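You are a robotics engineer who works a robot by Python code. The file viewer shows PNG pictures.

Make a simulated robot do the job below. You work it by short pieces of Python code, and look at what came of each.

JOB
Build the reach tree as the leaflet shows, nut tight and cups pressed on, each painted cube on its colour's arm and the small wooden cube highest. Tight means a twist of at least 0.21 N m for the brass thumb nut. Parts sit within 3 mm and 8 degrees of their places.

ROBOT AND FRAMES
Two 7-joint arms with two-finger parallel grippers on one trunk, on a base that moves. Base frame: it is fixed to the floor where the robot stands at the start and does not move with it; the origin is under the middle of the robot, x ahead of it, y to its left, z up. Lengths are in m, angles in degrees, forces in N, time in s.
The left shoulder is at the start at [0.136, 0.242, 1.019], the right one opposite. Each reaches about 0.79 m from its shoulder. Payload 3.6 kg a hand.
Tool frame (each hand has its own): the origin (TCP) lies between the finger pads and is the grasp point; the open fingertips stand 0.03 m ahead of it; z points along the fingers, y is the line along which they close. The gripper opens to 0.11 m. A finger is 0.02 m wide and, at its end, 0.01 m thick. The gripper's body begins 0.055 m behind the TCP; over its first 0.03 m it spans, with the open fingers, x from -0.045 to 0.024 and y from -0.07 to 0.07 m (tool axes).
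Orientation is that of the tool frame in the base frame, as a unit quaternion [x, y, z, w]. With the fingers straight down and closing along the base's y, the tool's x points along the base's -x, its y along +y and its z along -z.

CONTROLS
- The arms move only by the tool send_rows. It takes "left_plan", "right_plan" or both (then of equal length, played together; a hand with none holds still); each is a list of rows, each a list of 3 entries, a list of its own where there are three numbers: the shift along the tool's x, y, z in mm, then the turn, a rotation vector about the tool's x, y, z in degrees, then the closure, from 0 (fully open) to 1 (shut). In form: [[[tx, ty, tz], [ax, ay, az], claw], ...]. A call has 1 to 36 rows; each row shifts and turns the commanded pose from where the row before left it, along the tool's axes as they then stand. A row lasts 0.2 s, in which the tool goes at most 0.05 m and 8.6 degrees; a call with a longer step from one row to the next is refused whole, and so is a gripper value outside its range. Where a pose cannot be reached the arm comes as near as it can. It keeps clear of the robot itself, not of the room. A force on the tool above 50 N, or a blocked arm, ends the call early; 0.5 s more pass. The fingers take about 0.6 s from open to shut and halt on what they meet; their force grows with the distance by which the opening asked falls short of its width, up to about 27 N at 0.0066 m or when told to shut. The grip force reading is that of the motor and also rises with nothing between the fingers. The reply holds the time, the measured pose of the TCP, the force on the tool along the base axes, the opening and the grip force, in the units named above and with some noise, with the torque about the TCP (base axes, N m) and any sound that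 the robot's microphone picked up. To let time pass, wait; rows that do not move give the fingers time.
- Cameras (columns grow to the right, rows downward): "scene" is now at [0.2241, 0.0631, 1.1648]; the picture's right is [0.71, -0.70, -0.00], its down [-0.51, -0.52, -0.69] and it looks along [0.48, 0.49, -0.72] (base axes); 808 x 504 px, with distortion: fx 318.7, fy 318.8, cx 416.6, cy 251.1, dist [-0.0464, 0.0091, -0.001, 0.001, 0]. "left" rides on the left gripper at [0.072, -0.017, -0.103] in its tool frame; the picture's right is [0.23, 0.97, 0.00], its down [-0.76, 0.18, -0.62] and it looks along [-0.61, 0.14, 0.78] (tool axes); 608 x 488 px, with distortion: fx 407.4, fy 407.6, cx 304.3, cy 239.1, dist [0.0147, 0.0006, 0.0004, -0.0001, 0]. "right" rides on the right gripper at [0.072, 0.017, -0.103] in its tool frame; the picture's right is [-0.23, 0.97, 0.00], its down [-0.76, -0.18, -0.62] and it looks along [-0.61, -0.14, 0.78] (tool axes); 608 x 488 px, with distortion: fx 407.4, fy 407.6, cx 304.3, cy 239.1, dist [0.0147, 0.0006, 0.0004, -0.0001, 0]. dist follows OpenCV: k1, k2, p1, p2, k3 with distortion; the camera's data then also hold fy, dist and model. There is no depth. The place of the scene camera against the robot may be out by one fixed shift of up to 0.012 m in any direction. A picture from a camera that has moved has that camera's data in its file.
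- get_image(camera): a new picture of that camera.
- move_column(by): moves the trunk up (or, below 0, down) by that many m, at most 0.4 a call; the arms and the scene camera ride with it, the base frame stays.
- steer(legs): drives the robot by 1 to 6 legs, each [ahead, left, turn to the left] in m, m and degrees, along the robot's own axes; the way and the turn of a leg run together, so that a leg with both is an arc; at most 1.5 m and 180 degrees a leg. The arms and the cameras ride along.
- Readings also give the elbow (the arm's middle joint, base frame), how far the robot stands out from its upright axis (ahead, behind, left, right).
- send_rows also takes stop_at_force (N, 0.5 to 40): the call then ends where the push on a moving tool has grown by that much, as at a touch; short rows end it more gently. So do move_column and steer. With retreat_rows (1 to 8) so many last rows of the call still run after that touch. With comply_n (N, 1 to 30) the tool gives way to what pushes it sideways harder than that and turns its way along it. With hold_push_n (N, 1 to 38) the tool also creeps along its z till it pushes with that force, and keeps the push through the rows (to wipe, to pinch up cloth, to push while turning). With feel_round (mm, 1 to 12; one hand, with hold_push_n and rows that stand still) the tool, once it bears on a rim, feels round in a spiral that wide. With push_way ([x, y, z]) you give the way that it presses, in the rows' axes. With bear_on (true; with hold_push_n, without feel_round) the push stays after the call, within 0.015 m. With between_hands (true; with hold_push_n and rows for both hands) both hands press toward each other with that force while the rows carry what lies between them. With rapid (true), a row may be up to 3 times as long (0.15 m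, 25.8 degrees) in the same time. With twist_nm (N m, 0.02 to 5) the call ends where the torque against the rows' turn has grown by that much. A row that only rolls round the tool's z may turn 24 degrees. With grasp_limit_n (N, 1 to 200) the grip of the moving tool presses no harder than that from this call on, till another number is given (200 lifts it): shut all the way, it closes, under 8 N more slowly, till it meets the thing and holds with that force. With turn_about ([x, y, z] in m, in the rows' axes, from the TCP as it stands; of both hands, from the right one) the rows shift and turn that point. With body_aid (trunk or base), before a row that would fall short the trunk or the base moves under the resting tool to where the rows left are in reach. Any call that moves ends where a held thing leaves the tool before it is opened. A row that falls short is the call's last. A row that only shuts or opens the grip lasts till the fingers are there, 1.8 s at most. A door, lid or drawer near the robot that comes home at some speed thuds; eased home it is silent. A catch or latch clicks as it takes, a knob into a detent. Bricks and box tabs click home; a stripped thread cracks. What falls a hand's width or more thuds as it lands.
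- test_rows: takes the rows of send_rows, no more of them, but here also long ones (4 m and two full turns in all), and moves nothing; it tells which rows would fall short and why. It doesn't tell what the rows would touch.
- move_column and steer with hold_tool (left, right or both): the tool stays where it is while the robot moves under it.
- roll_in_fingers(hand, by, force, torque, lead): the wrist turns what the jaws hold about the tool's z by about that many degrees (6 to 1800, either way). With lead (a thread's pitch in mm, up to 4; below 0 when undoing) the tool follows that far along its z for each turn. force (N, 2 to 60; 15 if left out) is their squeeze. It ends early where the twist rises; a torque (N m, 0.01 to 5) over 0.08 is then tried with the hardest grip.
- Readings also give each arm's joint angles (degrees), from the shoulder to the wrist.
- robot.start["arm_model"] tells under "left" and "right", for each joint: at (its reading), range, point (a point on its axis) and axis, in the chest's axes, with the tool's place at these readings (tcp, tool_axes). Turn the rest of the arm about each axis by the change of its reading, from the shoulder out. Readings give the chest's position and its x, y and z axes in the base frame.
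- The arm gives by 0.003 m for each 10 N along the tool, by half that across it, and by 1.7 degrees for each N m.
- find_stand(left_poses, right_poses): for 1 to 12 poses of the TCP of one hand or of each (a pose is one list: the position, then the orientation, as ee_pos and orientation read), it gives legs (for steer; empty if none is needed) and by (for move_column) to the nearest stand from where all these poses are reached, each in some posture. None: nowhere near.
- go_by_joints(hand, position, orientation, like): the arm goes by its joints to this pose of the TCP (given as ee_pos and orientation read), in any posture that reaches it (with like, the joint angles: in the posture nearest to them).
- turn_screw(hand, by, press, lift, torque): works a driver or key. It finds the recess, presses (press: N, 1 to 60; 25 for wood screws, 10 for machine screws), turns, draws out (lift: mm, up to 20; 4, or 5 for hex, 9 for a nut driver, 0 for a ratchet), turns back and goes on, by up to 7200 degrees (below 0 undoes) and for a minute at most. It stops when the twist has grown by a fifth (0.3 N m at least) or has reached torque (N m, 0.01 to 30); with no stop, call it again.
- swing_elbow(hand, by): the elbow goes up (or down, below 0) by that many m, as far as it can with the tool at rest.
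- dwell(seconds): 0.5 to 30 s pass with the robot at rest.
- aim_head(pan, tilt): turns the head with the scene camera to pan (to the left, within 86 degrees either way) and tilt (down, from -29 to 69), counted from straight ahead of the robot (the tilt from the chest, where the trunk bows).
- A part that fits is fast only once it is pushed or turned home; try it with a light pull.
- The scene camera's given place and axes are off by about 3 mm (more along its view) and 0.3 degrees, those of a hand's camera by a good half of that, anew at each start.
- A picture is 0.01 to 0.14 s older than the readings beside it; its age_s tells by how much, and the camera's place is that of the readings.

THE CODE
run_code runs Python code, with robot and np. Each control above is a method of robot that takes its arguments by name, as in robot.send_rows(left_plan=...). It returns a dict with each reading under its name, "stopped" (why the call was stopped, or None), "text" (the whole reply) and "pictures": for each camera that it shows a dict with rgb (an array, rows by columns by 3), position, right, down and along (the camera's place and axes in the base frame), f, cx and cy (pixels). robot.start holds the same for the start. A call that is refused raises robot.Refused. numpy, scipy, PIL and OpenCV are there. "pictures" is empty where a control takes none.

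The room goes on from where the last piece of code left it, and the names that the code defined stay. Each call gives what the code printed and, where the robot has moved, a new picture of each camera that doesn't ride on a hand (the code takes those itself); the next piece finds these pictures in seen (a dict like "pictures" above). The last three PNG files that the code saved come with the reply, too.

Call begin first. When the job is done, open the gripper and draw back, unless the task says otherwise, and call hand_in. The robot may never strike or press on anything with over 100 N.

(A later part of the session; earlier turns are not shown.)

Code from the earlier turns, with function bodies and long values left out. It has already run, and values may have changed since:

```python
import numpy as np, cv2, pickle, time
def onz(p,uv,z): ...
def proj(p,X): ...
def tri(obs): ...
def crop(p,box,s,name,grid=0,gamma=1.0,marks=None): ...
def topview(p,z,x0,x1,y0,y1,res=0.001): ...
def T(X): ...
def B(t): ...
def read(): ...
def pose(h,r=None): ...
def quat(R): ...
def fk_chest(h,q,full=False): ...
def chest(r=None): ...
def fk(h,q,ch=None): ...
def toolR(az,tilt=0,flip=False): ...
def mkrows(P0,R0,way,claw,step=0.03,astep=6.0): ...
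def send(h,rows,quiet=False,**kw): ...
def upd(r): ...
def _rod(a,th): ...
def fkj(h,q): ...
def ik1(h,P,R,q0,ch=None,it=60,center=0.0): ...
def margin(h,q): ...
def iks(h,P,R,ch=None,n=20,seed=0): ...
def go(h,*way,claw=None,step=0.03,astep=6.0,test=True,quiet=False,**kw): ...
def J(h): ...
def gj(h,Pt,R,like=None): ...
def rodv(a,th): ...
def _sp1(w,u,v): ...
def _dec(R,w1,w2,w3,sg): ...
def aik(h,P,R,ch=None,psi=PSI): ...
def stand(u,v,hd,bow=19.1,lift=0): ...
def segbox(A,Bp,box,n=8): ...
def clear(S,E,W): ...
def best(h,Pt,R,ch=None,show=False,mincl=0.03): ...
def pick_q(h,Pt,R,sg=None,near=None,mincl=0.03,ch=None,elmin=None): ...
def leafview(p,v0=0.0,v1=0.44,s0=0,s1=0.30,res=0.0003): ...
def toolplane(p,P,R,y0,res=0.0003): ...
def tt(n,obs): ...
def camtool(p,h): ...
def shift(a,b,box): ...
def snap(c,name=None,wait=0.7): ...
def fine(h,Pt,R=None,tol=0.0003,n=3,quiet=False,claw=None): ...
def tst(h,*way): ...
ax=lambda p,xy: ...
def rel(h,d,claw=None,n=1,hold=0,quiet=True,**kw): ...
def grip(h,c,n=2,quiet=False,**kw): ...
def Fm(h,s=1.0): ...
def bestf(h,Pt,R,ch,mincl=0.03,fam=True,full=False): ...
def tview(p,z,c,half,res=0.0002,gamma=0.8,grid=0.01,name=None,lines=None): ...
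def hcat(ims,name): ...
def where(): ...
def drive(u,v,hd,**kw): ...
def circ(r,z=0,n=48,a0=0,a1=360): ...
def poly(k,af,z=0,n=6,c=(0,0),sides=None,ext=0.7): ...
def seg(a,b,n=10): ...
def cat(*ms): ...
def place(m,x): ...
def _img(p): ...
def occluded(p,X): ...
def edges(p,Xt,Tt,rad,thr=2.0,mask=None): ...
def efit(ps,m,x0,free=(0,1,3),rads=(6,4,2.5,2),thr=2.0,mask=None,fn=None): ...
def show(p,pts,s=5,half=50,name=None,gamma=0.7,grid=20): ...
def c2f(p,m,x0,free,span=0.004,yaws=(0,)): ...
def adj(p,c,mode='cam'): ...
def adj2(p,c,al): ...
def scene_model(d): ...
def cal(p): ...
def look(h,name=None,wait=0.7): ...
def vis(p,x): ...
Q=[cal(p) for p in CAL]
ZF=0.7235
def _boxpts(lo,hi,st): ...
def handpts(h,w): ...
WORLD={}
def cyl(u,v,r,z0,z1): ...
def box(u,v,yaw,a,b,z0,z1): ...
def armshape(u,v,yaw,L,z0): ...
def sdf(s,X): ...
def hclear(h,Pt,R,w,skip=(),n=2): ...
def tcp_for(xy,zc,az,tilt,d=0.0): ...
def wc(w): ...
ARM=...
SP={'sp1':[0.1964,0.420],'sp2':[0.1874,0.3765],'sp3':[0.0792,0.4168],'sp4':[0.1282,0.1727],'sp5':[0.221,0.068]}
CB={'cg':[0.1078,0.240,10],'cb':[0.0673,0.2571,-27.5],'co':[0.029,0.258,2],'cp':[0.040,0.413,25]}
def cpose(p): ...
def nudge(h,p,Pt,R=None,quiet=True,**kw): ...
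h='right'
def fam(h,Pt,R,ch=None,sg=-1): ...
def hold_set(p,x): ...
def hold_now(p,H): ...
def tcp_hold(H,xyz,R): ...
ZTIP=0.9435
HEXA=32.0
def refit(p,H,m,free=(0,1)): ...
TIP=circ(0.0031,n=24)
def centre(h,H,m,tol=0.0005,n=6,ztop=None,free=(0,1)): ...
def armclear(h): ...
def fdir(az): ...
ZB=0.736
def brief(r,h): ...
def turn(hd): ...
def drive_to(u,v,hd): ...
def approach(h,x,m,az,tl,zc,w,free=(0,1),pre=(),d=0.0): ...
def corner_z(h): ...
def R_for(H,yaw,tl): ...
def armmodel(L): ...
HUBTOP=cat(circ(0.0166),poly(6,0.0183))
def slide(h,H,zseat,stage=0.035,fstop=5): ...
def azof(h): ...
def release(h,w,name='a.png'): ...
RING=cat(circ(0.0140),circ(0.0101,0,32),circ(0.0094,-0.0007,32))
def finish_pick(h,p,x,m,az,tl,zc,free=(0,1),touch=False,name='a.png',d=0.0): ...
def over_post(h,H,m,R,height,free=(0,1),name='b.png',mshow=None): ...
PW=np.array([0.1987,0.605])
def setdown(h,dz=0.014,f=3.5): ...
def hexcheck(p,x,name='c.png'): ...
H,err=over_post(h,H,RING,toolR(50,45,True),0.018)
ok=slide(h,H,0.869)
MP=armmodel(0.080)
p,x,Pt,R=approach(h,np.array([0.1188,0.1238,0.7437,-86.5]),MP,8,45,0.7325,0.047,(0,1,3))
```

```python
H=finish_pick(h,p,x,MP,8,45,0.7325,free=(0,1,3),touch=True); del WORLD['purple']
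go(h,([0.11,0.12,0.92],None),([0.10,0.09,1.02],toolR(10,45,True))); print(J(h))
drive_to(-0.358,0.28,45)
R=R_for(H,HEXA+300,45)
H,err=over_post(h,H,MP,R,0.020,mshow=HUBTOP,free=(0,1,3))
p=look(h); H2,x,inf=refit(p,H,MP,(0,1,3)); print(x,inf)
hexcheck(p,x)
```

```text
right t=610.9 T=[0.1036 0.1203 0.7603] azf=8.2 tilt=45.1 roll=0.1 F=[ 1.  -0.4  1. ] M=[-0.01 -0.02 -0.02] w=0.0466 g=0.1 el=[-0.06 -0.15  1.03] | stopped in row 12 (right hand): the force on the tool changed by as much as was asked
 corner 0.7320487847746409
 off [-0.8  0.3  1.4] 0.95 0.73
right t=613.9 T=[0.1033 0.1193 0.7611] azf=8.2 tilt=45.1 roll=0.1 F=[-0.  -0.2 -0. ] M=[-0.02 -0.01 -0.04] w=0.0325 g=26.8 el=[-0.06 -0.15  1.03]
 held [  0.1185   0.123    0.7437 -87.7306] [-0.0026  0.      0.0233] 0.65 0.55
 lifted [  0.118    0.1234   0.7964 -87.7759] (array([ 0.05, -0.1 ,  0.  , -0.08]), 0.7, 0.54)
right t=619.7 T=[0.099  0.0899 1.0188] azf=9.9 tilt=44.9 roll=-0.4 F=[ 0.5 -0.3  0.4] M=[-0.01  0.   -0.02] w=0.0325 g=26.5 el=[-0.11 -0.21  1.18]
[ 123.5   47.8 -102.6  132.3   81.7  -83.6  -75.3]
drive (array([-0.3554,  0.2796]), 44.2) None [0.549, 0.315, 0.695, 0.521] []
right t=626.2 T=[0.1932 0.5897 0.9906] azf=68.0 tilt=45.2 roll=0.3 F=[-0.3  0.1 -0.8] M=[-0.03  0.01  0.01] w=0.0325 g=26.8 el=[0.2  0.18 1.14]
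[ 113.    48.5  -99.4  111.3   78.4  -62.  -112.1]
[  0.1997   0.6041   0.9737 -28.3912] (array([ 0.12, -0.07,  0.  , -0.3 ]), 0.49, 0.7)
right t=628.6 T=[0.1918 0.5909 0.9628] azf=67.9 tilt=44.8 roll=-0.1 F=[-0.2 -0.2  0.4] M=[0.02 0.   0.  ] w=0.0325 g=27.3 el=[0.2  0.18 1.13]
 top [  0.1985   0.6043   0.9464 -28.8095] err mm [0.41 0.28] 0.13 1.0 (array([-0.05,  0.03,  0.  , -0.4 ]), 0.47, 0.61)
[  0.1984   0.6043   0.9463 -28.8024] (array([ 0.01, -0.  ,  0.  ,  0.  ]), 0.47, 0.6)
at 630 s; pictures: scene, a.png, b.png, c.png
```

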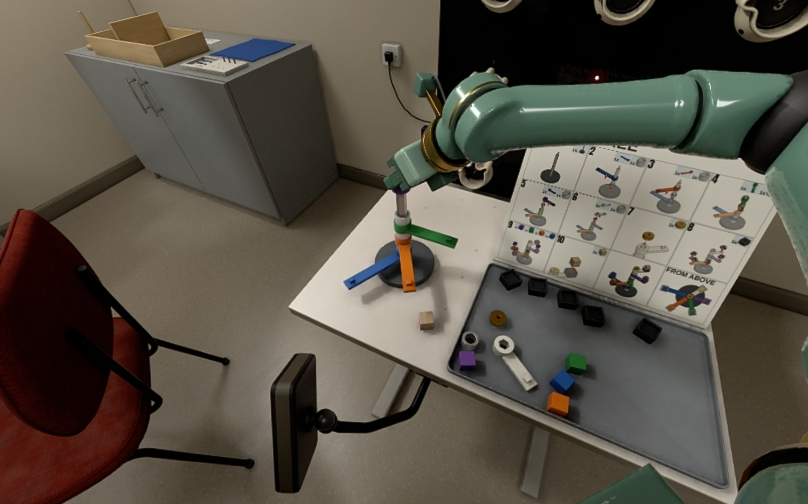

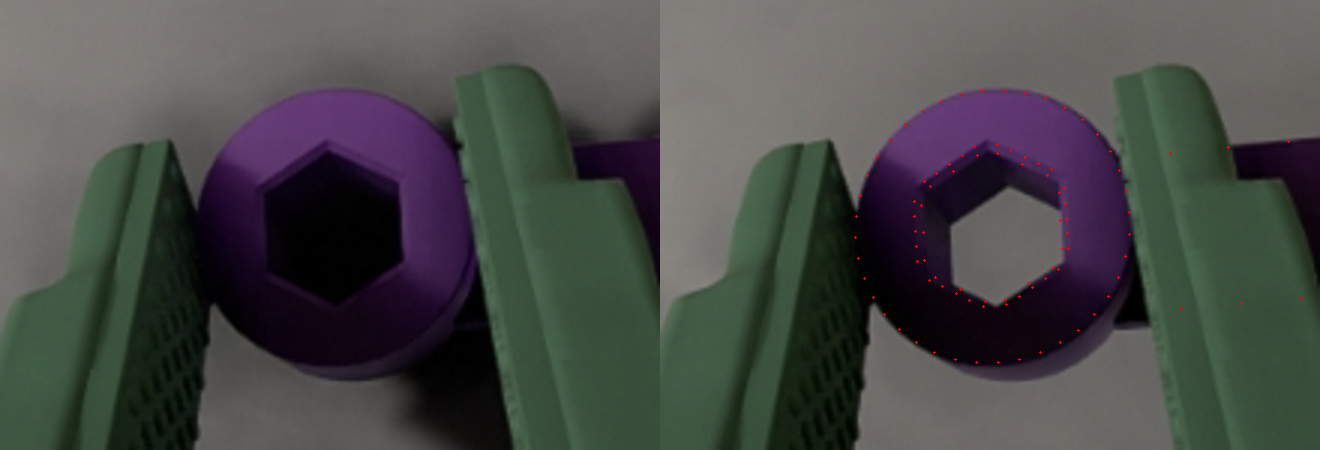

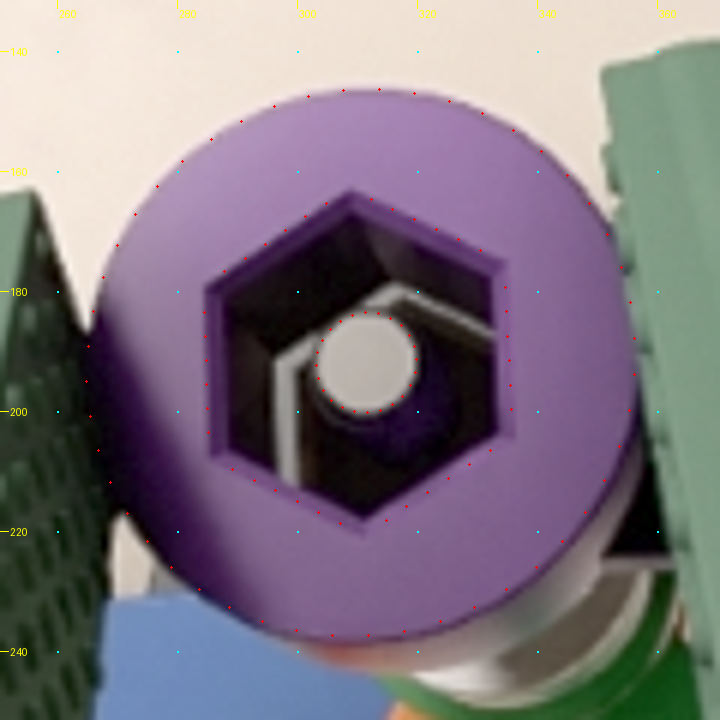

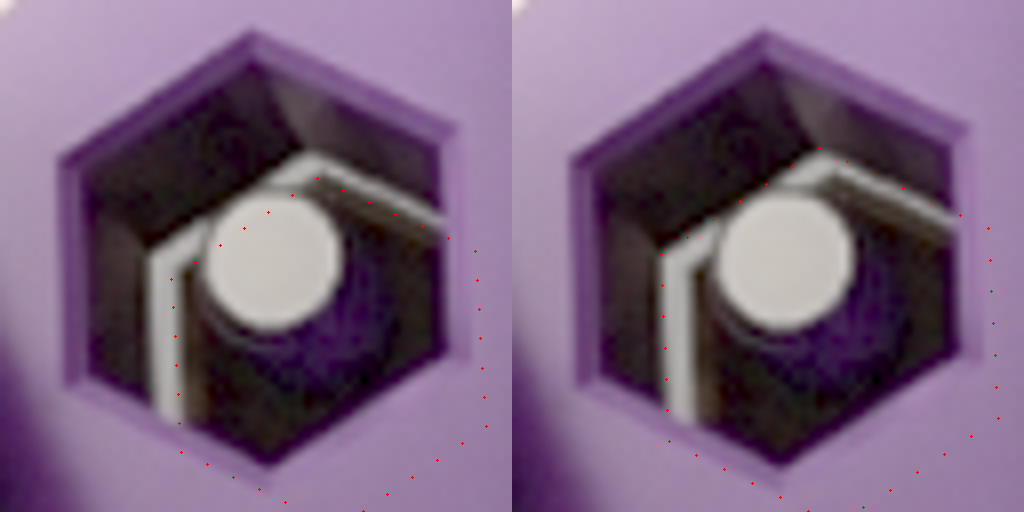

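```python
rel(h,[0,0,-0.016],n=12,stop_at_force=4,quiet=False)
ok=slide(h,H,0.889); print(ok)
assert ok
p=release(h,0.05)
WORLD['tpurple']=armshape(*PW,332,0.08,0.869)
turn(20)
go(h,([0.11,0.36,0.93],toolR(60,30,True)),([0.075,0.385,0.83],toolR(80,35,True)),claw=wc(0.08)); V1=look(h); print(J(h))
go(h,([0.075,0.39,0.83],toolR(0,10,True))); V2=look(h); print(J(h))
crop(V1,(100,0,550,300),2.5,'b.png',grid=20); crop(V2,(100,0,550,300),2.5,'c.png',grid=20)
```

```text
right t=632.7 T=[0.1927 0.5926 0.9482] azf=68.0 tilt=44.9 roll=-0.1 F=[0.9 0.5 0.4] M=[ 0.02  0.   -0.04] w=0.0325 g=27.0 el=[0.2  0.18 1.12]
 z 0.93 F [ 1.3  0.6 -0.7] xy [0.1982 0.6062] el [0.2  0.18 1.12] 0.137
 z 0.898 F [-0.9 -1.  -0.2] xy [0.1989 0.6053] el [0.2  0.19 1.1 ] 0.128
 z 0.8897 F [-0.4  0.5  1.7] xy [0.1971 0.6044] el [0.2  0.19 1.1 ] 0.124
True
right t=642.6 T=[0.1744 0.5448 0.9574] azf=68.0 tilt=45.1 roll=-0.2 F=[-0.7  0.4  0.6] M=[-0.02 -0.05  0.  ] w=0.0497 g=0.1 el=[0.19 0.14 1.12]
right t=644.9 T=[0.132  0.5211 1.0099] azf=50.3 tilt=45.2 roll=0.3 F=[-0.2 -0.1  0.7] M=[ 0.    0.   -0.01] w=0.0497 g=0.1 el=[0.19 0.17 1.17]
drive (array([-0.3569,  0.281 ]), 20.0) None [0.548, 0.315, 0.696, 0.528] []
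right t=651.0 T=[0.0748 0.3848 0.8301] azf=79.9 tilt=35.3 roll=-0.1 F=[-0.   1.1 -1. ] M=[ 0.01  0.   -0.01] w=0.0797 g=0.1 el=[0.12 0.   1.05]
[  91.6   40.2 -103.2  125.6   64.9  -57.2 -126.7]
right t=655.1 T=[0.0727 0.39   0.8306] azf=0.3 tilt=10.0 roll=0.0 F=[0.1 0.2 0.8] M=[-0.01 -0.    0.04] w=0.0797 g=0.1 el=[0.13 0.13 1.09]
[ 101.1   17.7 -105.3  111.2  102.5  -96.   -34.8]
at 656 s; pictures: scene, a.png, b.png, c.png
```

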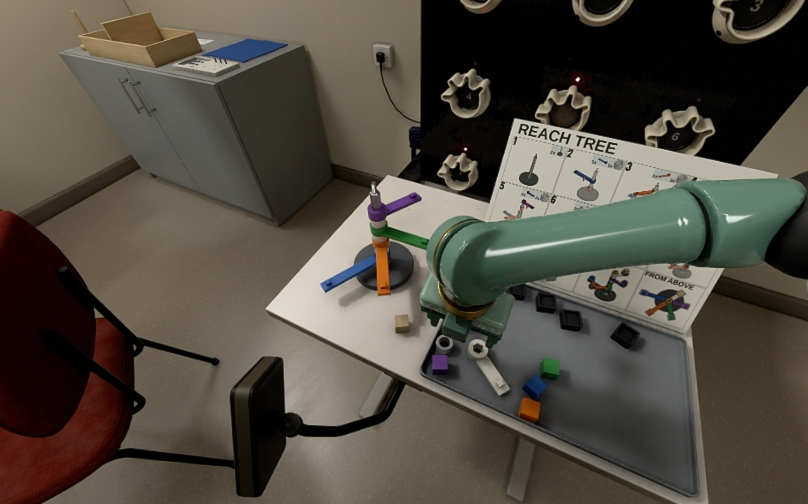

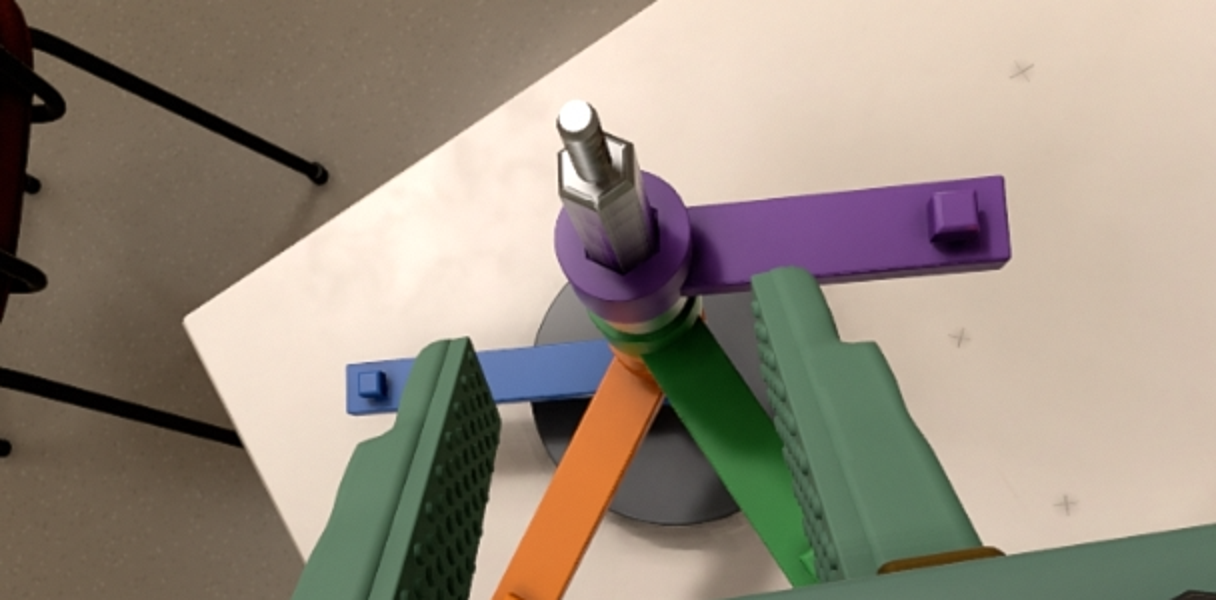

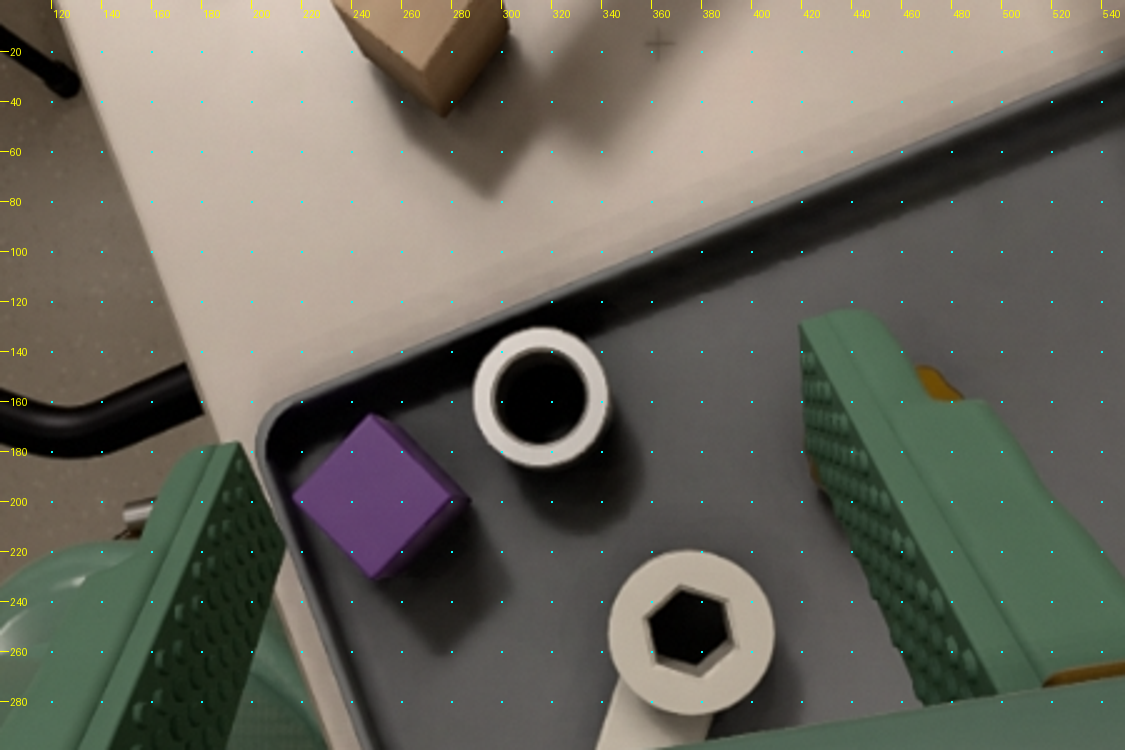

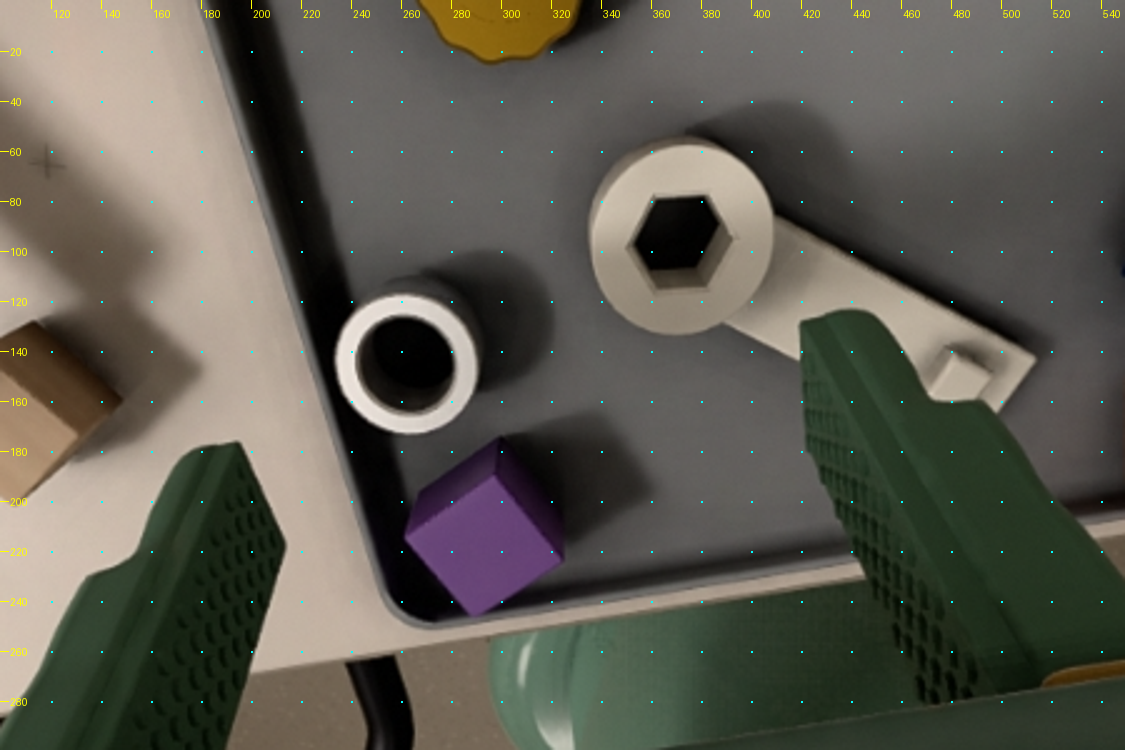

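```python
CUBE=poly(4,0.0244,n=8)
x,e,f=efit([V1,V2],CUBE,[0.040,0.413,0.748,25,1],(0,1,2,3),rads=(8,5,3,2)); print(x,e,f); XP=x[:4].copy()
xs,e,f=efit([V1,V2],RING,SP['sp3']+[0.742,0],(0,1,2),rads=(5,3,2)); print(xs,e,f)
xw,e,f=efit([V1,V2],armmodel(0.065),[0.0909,0.3603,0.7437,230.3],(0,1,3),rads=(5,3,2)); print(xw,e,f)
WORLD['cp']=[box(x[0],x[1],x[3],0.0125,0.0125,ZF,ZF+0.025)]
for z in (0.728,0.732,0.736):
    print(z,T(onz(V1,(300,116),z))[1],T(onz(V2,(200,70),z))[1],T(onz(Q[9],(100,82),z))[1],T(onz(Q[10],(220,82),z))[1])
Pt,R=tcp_for(XP,0.7365,XP[3],0,0.01); print(hclear(h,Pt,R,0.034,(('cp','fing'),),4),bestf(h,Pt,R,None,0.02,full=True))
p,x,Pt,R=approach(h,XP,CUBE,XP[3],0,0.7365,0.034,(0,1,3),d=0.01)
crop(p,(150,50,480,300),3,'a.png',marks=proj(p,B(place(CUBE,x)[0])))
```

```text
[ 0.0388  0.4096  0.7508 24.7555  1.    ] 0.3536748571398194 0.9375
[0.0789 0.4163 0.7463 0.    ] 0.5689201808272575 0.7901785714285714
[  0.0904   0.3596   0.7437 230.6289] 1.7755513644393892 0.25
0.728 0.44419327823523314 0.440068035519137 0.4383276613730673 0.4412234617189462
0.732 0.44313654908700884 0.4388694928755138 0.43458230907247936 0.43870242968273904
0.736 0.4420798199387845 0.4376709502318906 0.43083695677189143 0.4361813976465318
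[(2.5, 'fing', 'rim'), (16.3, 'fing', 'sp3'), (25.0, 'fing', 'white'), (63.2, 'fing', 'cw')] (array([  79.,   16.,  -91.,  103.,   99., -106.,  -63.]), array([0.1 , 0.13, 0.98]), np.float64(0.14), np.float64(0.06))
right t=657.1 T=[0.0389 0.4095 0.8198] azf=24.4 tilt=-0.2 roll=0.2 F=[0.5 0.2 0.2] M=[-0.02  0.03  0.  ] w=0.0349 g=0.1 el=[0.13 0.14 1.07]
[  96.1   14.9 -101.   107.   109.1  -95.9  -62. ]
 fit [ 0.0398  0.4105  0.7508 24.4004] 0.42 0.97
 fit [ 0.0401  0.4104  0.7508 23.969 ] 0.35 0.72 off [-0.9 -1.  19.5]
at 660 s; pictures: scene, a.png
```

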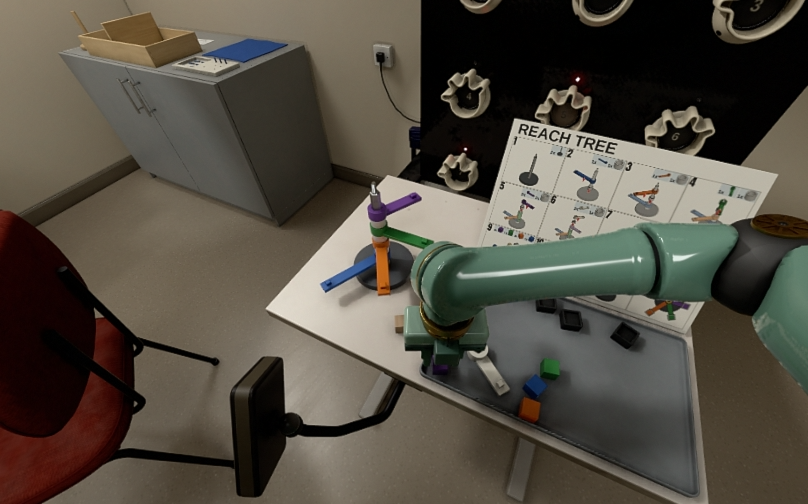

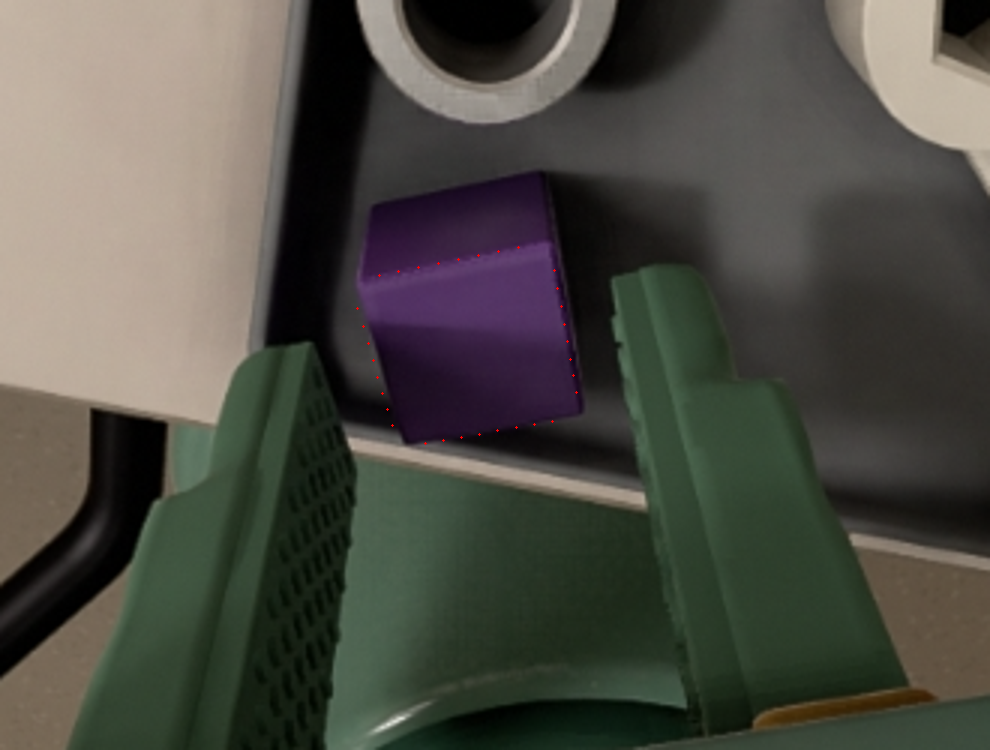

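```python
x[2]=0.7482; x,e,f=efit(p,CUBE,x,(0,1,3)); print(x,e,f)
H=finish_pick(h,p,x,CUBE,24.3,0,0.7365,free=(0,1,3),d=0.01); del WORLD['cp']
go(h,([0.06,0.39,0.82],None),([0.165,0.29,0.82],None),([0.165,0.29,0.775],None),step=0.02)
r=setdown(h); assert r['stopped']
p=look(h); x=hold_now(p,H); print(x); CB['cp']=[x[0],x[1],x[3]]; WORLD['cp']=[box(x[0],x[1],x[3],0.0125,0.0125,ZF,ZF+0.025)]
grip(h,wc(0.04),quiet=True); rel(h,[0,0,0.06],n=4,quiet=False)
SP['sp3']=[0.0792,0.4166]
for az in (75,85):
    Pt,R=tcp_for(SP['sp3'],ZF+0.007,az,45); print(hclear(h,Pt,R,0.038,(('sp3','fing'),),4),bestf(h,Pt,R,None,0.02,full=True))
p,x,Pt,R=approach(h,np.array(SP['sp3']+[0.7425,0]),RING,80,45,ZF+0.0075,0.038,pre=[([0.11,0.36,0.86],toolR(60,30,True))])
crop(p,(150,80,480,300),3,'b.png',marks=proj(p,B(np.vstack([place(RING,x)[0],place(circ(0.0094,-0.0175),x)[0]]))))
```

```text
[ 0.0389  0.41    0.7482 23.935 ] 0.48319707114083255 0.9375
right t=661.5 T=[0.0386 0.4105 0.766 ] azf=24.6 tilt=-0.2 roll=0.2 F=[-0.6 -0.1  0. ] M=[-0.   -0.01 -0.02] w=0.0349 g=0.1 el=[0.12 0.14 1.03]
 corner 0.7360352293856639
 off [ 0.5  0.5 -0.2] 0.64 0.97
right t=663.0 T=[0.039  0.4108 0.7657] azf=24.6 tilt=-0.3 roll=0.1 F=[ 0.  -0.3  0.3] M=[-0.02 -0.04 -0.04] w=0.0239 g=26.8 el=[0.12 0.14 1.03]
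 held [ 0.0389  0.4112  0.7482 24.3414] [-0.0009 -0.0004  0.0178] 0.45 0.59
 lifted [ 0.0373  0.4117  0.8019 25.8181] (array([-0.22,  0.03,  0.  ,  1.55]), 0.47, 0.5)
right t=669.9 T=[0.166  0.2883 0.7751] azf=24.6 tilt=-0.2 roll=0.2 F=[ 0.3  0.1 -0.2] M=[-0.02  0.02 -0.02] w=0.0239 g=27.4 el=[0.12 0.01 1.04]
right t=672.3 T=[0.1654 0.2899 0.7655] azf=24.6 tilt=-0.3 roll=0.1 F=[-0.2  0.1  2. ] M=[-0.02  0.01 -0.01] w=0.0239 g=26.9 el=[0.12 0.02 1.03] | stopped in row 10 (right hand): the force on the tool changed by as much as was asked
 F [-0.1005  0.731   1.16  ]
[ 0.1644  0.2885  0.7485 25.9571]
right t=675.5 T=[0.1644 0.2884 0.8257] azf=24.6 tilt=-0.2 roll=0.1 F=[ 0.1  0.4 -0.7] M=[ 0.01 -0.    0.02] w=0.0401 g=0.0 el=[0.12 0.01 1.07]
[(3.6, 'fing', 'rim'), (14.1, 'fing', 'white'), (21.2, 'fing', 'nut'), (28.1, 'body', 'white')] (array([  88.,   35., -118.,  118.,   24.,  -43., -100.]), array([0.12, 0.03, 1.03]), np.float64(0.11), np.float64(0.06))
[(7.0, 'fing', 'rim'), (16.9, 'fing', 'white'), (19.5, 'fing', 'nut'), (25.8, 'body', 'white')] (array([  88.,   37., -116.,  115.,   35.,  -31., -124.]), array([0.11, 0.02, 1.03]), np.float64(0.11), np.float64(0.05))
right t=678.9 T=[0.0778 0.4042 0.8125] azf=79.8 tilt=45.1 roll=0.2 F=[ 0.  -0.1  0.1] M=[-0.    0.01 -0.02] w=0.0382 g=0.0 el=[ 0.09 -0.02  0.98]
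[  73.3   41.5  -89.9  122.7   52.3  -52.7 -133.8]
 fit [0.0786 0.4176 0.7425 0.    ] 0.88 0.77
 fit [0.0788 0.4179 0.7425 0.    ] 0.78 0.75 off [ 0.4  0.1 19.6]
at 682 s; pictures: scene, a.png, b.png
```

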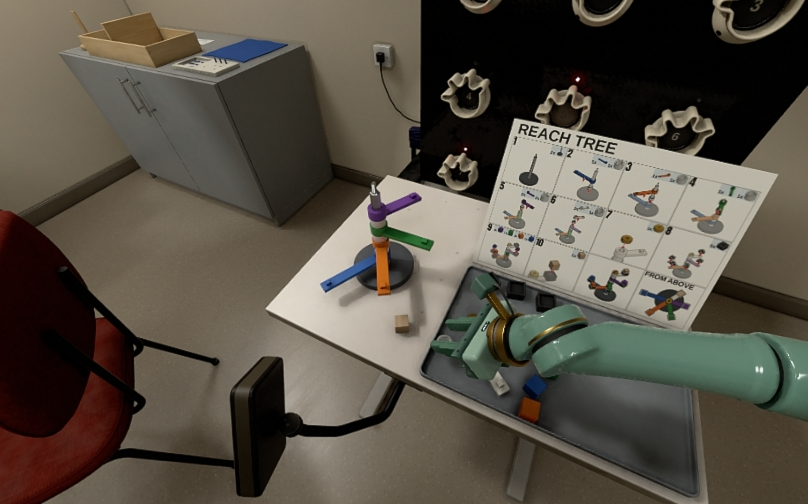

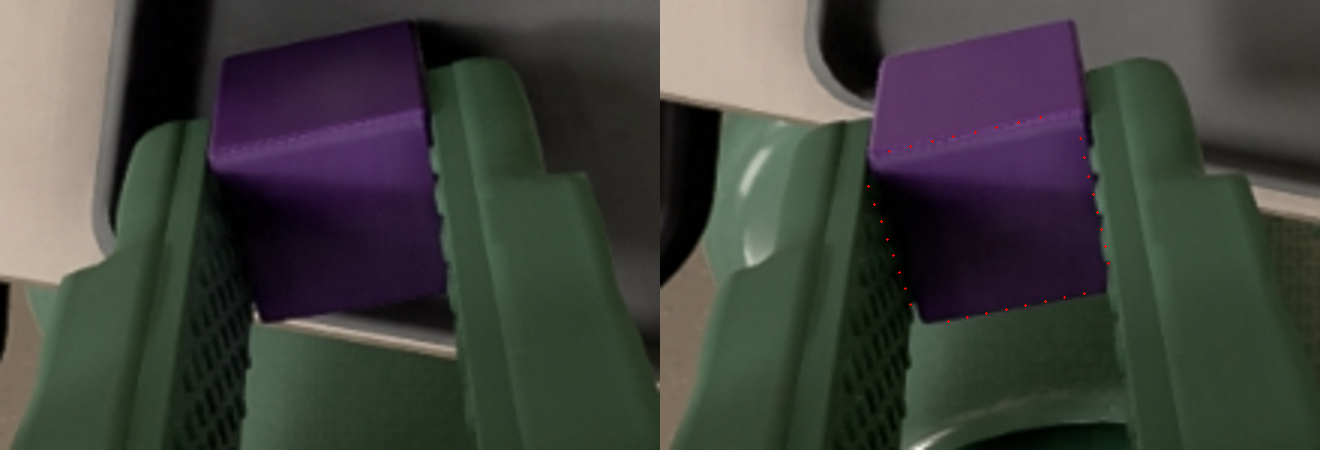

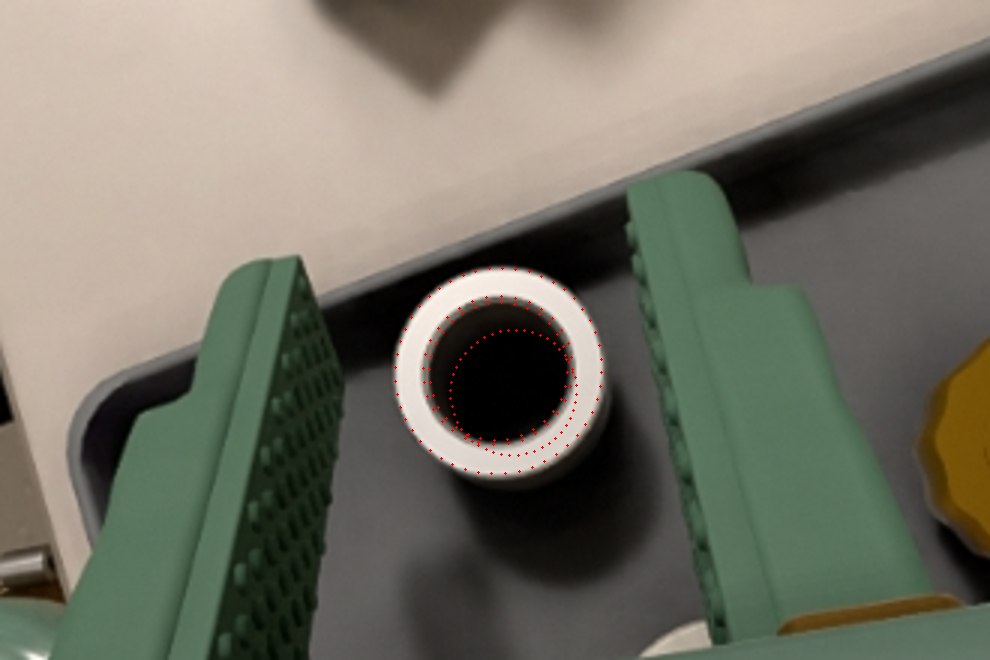

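```python
H=finish_pick(h,p,x,RING,80,45,ZF+0.0075); del WORLD['sp3']
go(h,([0.10,0.38,0.88],toolR(65,45,True)),([0.14,0.38,1.02],toolR(35,45,True))); print(J(h))
turn(45)
H,err=over_post(h,H,RING,toolR(50,45,True),0.018)
assert err<0.001
rel(h,[0,0,-0.012],n=10,stop_at_force=4,quiet=False)
ok=slide(h,H,0.907); print(ok)
assert ok
p=release(h,0.046,'c.png')
WORLD['stack']=[cyl(*PW,0.0142,ZB,0.907)]
```

```text
right t=683.4 T=[0.0758 0.4037 0.7594] azf=80.4 tilt=45.0 roll=0.0 F=[ 0.3 -0.   0.6] M=[ 0.06  0.01 -0.05] w=0.0382 g=0.1 el=[ 0.08 -0.01  0.96]
 corner 0.7311070890392124
 off [-0.8  0.1  1. ] 0.63 0.8
right t=684.9 T=[0.0755 0.4034 0.7597] azf=80.3 tilt=45.1 roll=-0.1 F=[ 0.1 -0.1  0.2] M=[ 0.02 -0.03 -0.02] w=0.0277 g=26.6 el=[ 0.08 -0.01  0.96]
 held [0.0783 0.4179 0.7425 0.    ] [-0.0027  0.0002  0.0228] 0.67 0.63
 lifted [ 0.0782  0.4194  0.7946 -0.0363] (array([ 0.14, -0.36,  0.  ,  0.  ]), 0.51, 0.69)
right t=691.2 T=[0.1406 0.3784 1.0208] azf=35.1 tilt=44.7 roll=0.2 F=[-0.9  1.1  0.3] M=[-0.01 -0.   -0.01] w=0.0277 g=26.7 el=[0.13 0.03 1.12]
[ 102.9   35.   -79.9  130.6   87.3 -108.4  -67.3]
drive (array([-0.358 ,  0.2801]), 45.3) None [0.533, 0.315, 0.695, 0.462] []
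right t=695.9 T=[0.1911 0.5967 0.9859] azf=50.2 tilt=45.0 roll=-0.2 F=[ 0.  -0.2  0.5] M=[ 0.01 -0.    0.02] w=0.0277 g=27.4 el=[0.19 0.22 1.07]
[ 94.2  42.7 -76.9 112.5  74.7 -93.9 -87. ]
[  0.1999   0.6076   0.9691 -30.1235] (array([-0.3 ,  0.13,  0.  ,  0.  ]), 0.77, 0.67)
right t=698.6 T=[0.1891 0.5914 0.9633] azf=50.2 tilt=44.8 roll=0.2 F=[ 0.4  0.1 -0.9] M=[-0.   -0.01 -0.01] w=0.0277 g=26.3 el=[0.19 0.21 1.06]
 top [  0.1979   0.6037   0.9453 -30.156 ] err mm [1.15 1.07] 0.57 1.0 (array([ 0.01, -0.05,  0.  ,  0.  ]), 0.78, 0.65)
 top [  0.1981   0.6045   0.9461 -30.1282] err mm [-0.02  0.28] 0.57 1.0 (array([ 0.01, -0.01,  0.  ,  0.  ]), 0.71, 0.64)
right t=702.6 T=[0.1903 0.5938 0.9522] azf=50.3 tilt=44.7 roll=0.2 F=[-0.9 -0.2  0.6] M=[-0.    0.02  0.01] w=0.0277 g=26.4 el=[0.19 0.22 1.06]
 z 0.934 F [-0.6 -0.8  0.2] xy [0.1992 0.6042] el [0.19 0.22 1.06] 0.108
 z 0.9124 F [-2.5 -2.1  1. ] xy [0.1987 0.6043] el [0.19 0.22 1.05] 0.107
 z 0.9075 F [-0.1 -0.4  1.5] xy [0.1988 0.6042] el [0.19 0.21 1.05] 0.106
True
right t=711.3 T=[0.1571 0.5574 0.9743] azf=50.2 tilt=45.0 roll=0.2 F=[ 0.3 -0.1  0.7] M=[0.   0.   0.02] w=0.0458 g=0.1 el=[0.2  0.2  1.07]
right t=713.0 T=[0.1279 0.5178 1.0109] azf=50.2 tilt=44.9 roll=0.2 F=[0.  0.  0.1] M=[-0.01 -0.03  0.02] w=0.0458 g=0.2 el=[0.2  0.18 1.1 ]
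at 713 s; pictures: scene, a.png, b.png, c.png
```

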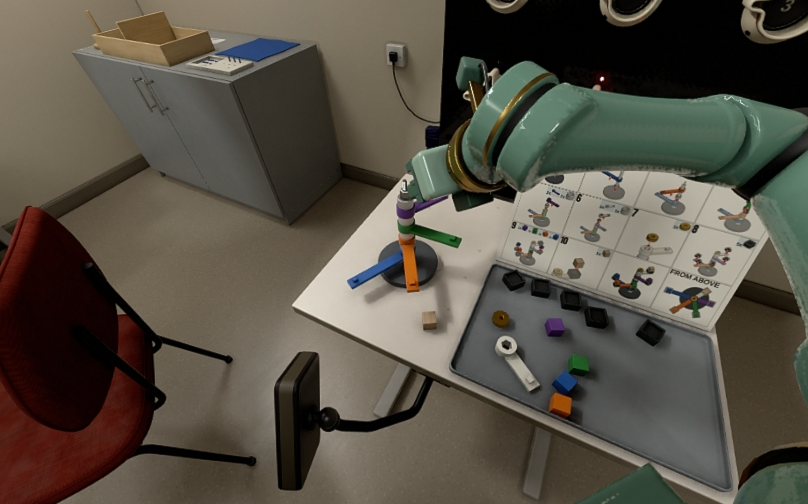

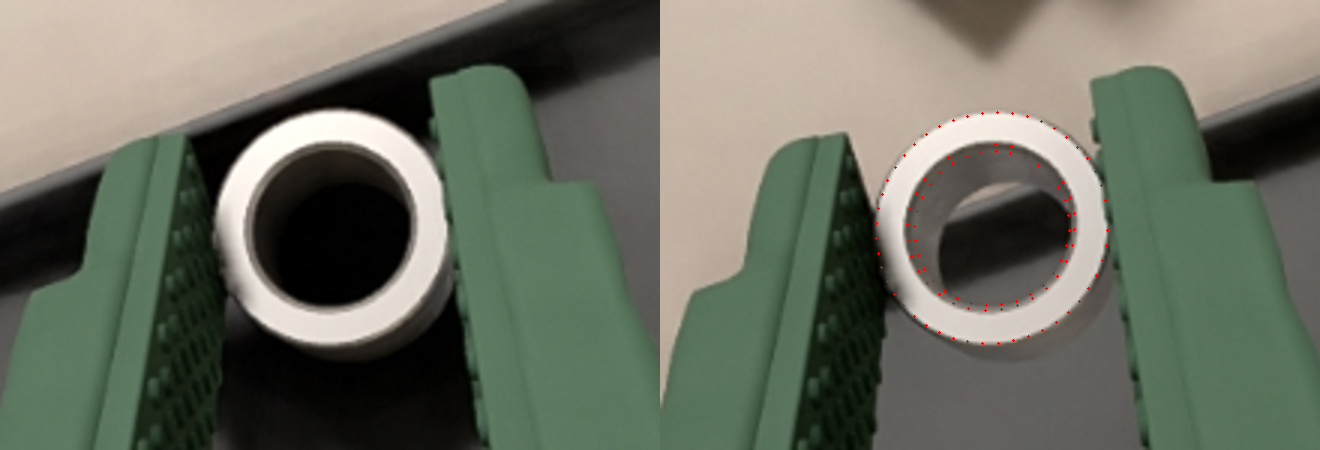

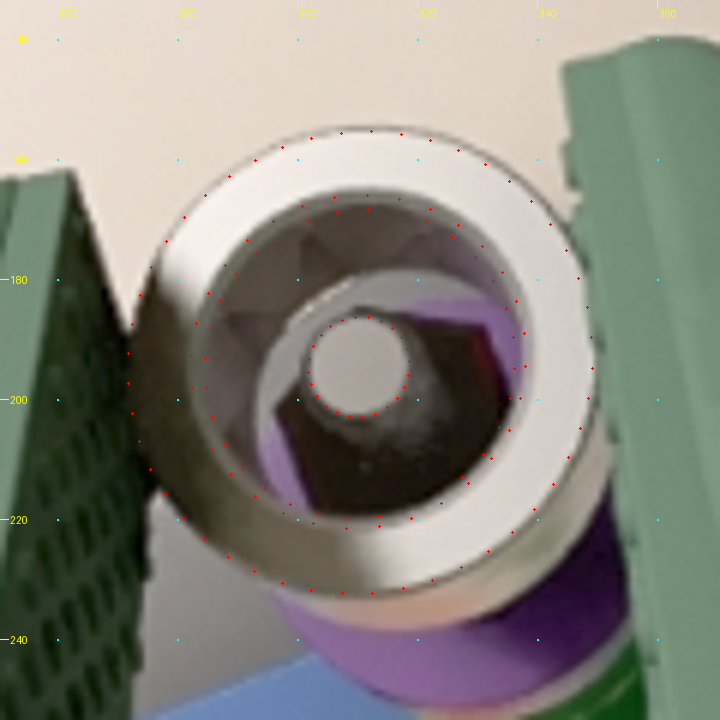

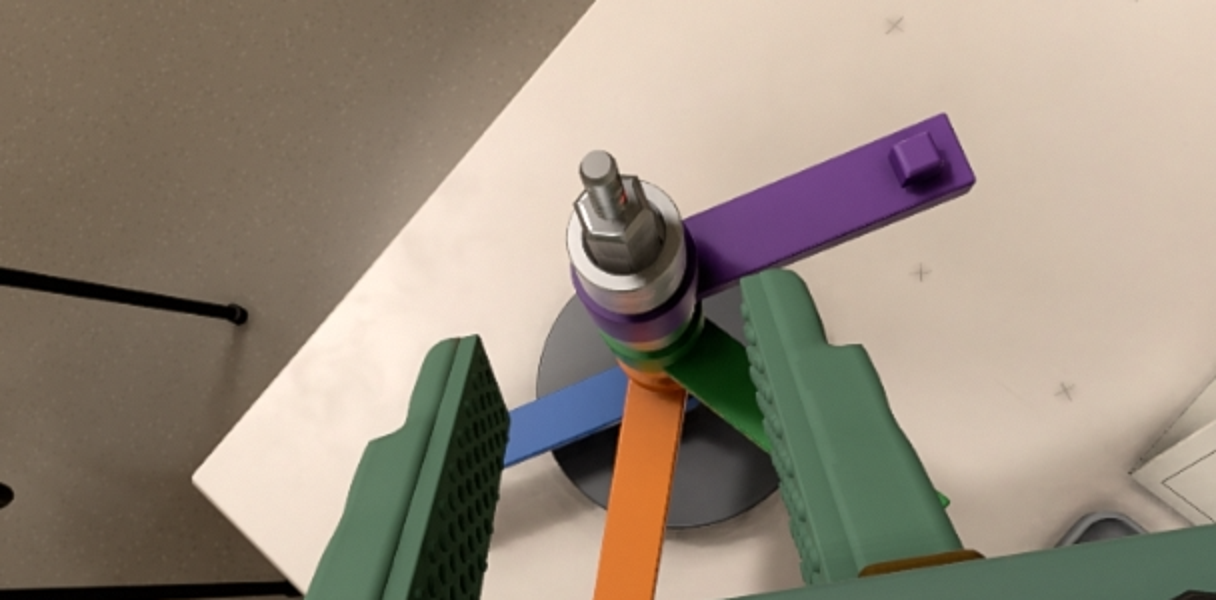

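```python
turn(20)
MW=armmodel(0.065)
Pt,R=tcp_for(ARM['white'],0.729,-130,0,0.01); print(hclear(h,Pt,R,0.046,(('white','fing'),),3),bestf(h,Pt,R,None,0.02,full=True))
p,x,Pt,R=approach(h,np.array([0.0909,0.3603,0.7437,230.3]),MW,-130,0,0.729,0.046,(0,1,3),pre=[([0.11,0.33,0.96],toolR(-20,10,True)),([0.09,0.35,0.88],toolR(-130,0,True))],d=0.01)
crop(p,(150,0,480,300),3,'a.png',marks=proj(p,B(place(MW,x)[0])))
```

```text
drive (array([-0.355 ,  0.2798]), 20.200000000000003) None [0.542, 0.317, 0.695, 0.534] []
[(25.4, 'fing', 'nut'), (38.9, 'fing', 'rim'), (47.1, 'fing', 'cp')] (array([  92.,   25., -107.,  104.,   99.,  -86.,   79.]), array([0.13, 0.09, 1.04]), np.float64(0.17), np.float64(0.05))
right t=723.3 T=[0.0908 0.362  0.8128] azf=-130.0 tilt=0.0 roll=0.3 F=[-0.2 -0.8  0.2] M=[ 0.   -0.01  0.05] w=0.0458 g=0.1 el=[0.13 0.1  1.12]
[ 107.2   23.4 -114.1  108.9  109.2  -79.7   78.4]
 fit [  0.0911   0.3612   0.7437 232.8937] 0.71 0.56
 fit [  0.0905   0.3605   0.7437 232.8309] 0.93 0.57 off [-0.4  0.  18.2]
at 726 s; pictures: scene, a.png
```

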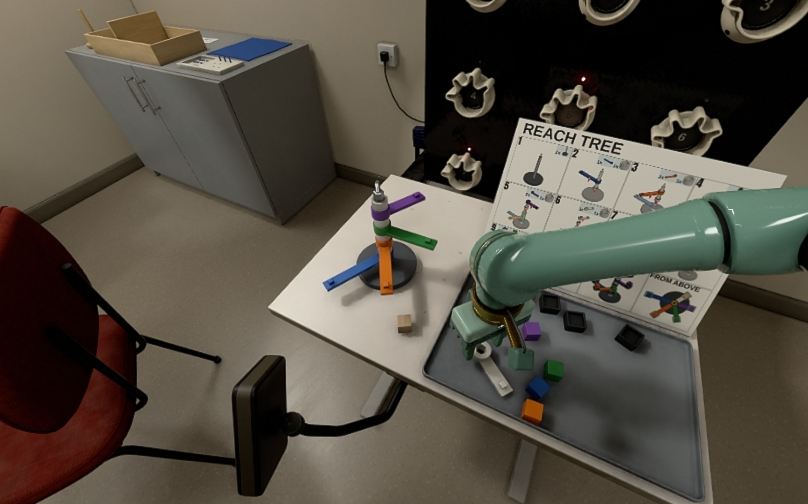

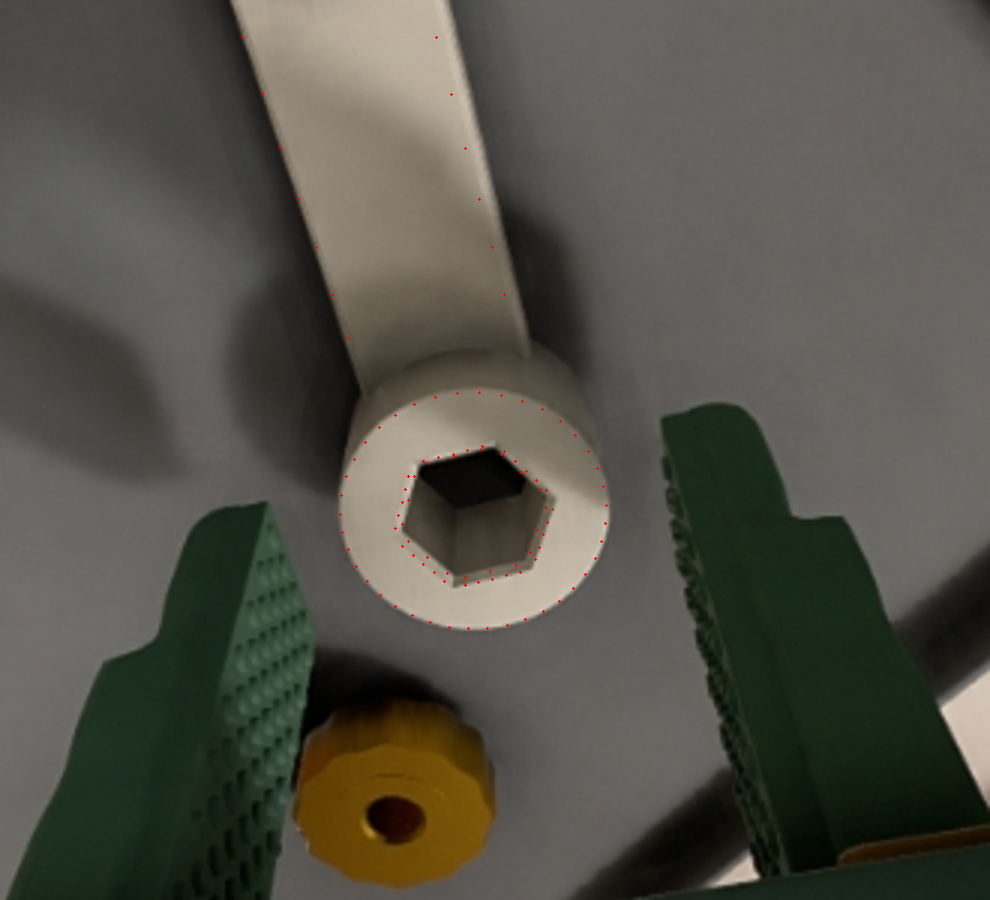

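```python
def armmodel(L):
    return cat(circ(0.0168,0,40),poly(6,0.0183,0,5),poly(6,0.0168,-0.0008,3),*[seg([0.022,s*0.0109,-0.0125],[L+0.008,s*0.0109,-0.0125],10) for s in (1,-1)])
MW=armmodel(0.065); x[3]=230.5
x,e,f=efit(p,MW,x,(0,1,3),rads=(3,2,1.5)); print(x,e,f)
H=finish_pick(h,p,x,MW,-130,0,0.729,free=(0,1,3),d=0.01); del WORLD['white']
go(h,([0.09,0.34,0.9],None),([0.11,0.33,0.98],toolR(-50,0,True)),([0.12,0.34,1.02],toolR(5,0,True))); print(J(h))
turn(45)
R=R_for(H,HEXA,0)
go(h,(tcp_hold(H,np.r_[PW,0.995],R),R),(tcp_hold(H,np.r_[PW,ZTIP+0.028],R),R)); print(J(h))
p=look(h); H,x,inf=refit(p,H,MW,(0,1,3)); print(x,inf)
xt,e,f_=c2f(p,TIP,[*PW,ZTIP,0],(0,1),0.0012); print(xt,e,f_)
crop(p,(200,50,420,270),4,'b.png',marks=proj(p,B(np.vstack([place(MW,x)[0],place(TIP,xt)[0]]))))
```

```text
[  0.0903   0.3604   0.7437 231.8816] 0.46465707711475895 0.8333333333333334
right t=728.5 T=[0.0914 0.3601 0.76  ] azf=-130.0 tilt=-0.2 roll=-0.3 F=[-0.7  0.4  0. ] M=[ 0.   -0.01  0.01] w=0.0458 g=0.0 el=[0.13 0.11 1.08]
 corner 0.7300360122117949
 off [ 0.2 -1.   1.9] 0.59 0.73
right t=730.2 T=[0.0915 0.3602 0.7595] azf=-130.1 tilt=-0.3 roll=0.0 F=[-0.2  0.2  0.5] M=[-0.01 -0.   -0.01] w=0.0331 g=27.1 el=[0.13 0.1  1.07]
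 held [  0.0913   0.3612   0.7437 231.4267] [-0.0004  0.0003  0.016 ] 0.5 0.72
 lifted [   0.09      0.3589    0.7968 -128.8023] (array([-0.02,  0.  ,  0.  , -0.22]), 0.52, 0.73)
right t=739.5 T=[0.1226 0.3429 1.0189] azf=5.3 tilt=0.2 roll=0.1 F=[-0.4  0.3 -1.2] M=[-0.05  0.04 -0.01] w=0.0331 g=27.0 el=[0.13 0.06 1.15]
[ 111.4   30.5  -81.1  106.5  144.6 -125.1  -43.4]
drive (array([-0.3549,  0.2779]), 45.2) None [0.563, 0.316, 0.695, 0.438] []
right t=744.4 T=[0.1993 0.6072 0.9883] azf=30.3 tilt=-0.2 roll=0.0 F=[-0.5 -0.4 -0.5] M=[-0.02 -0.01  0.08] w=0.0331 g=26.9 el=[0.16 0.33 1.11]
[ 102.7   22.   -74.4   66.2  131.3 -131.4  -74. ]
[ 0.1986  0.6079  0.9733 31.8367] (array([0.13, 0.17, 0.  , 0.25]), 0.47, 0.74)
[0.1985 0.6035 0.9435 0.    ] 0.4601374117483128 0.20833333333333334
at 745 s; pictures: scene, a.png, b.png
```

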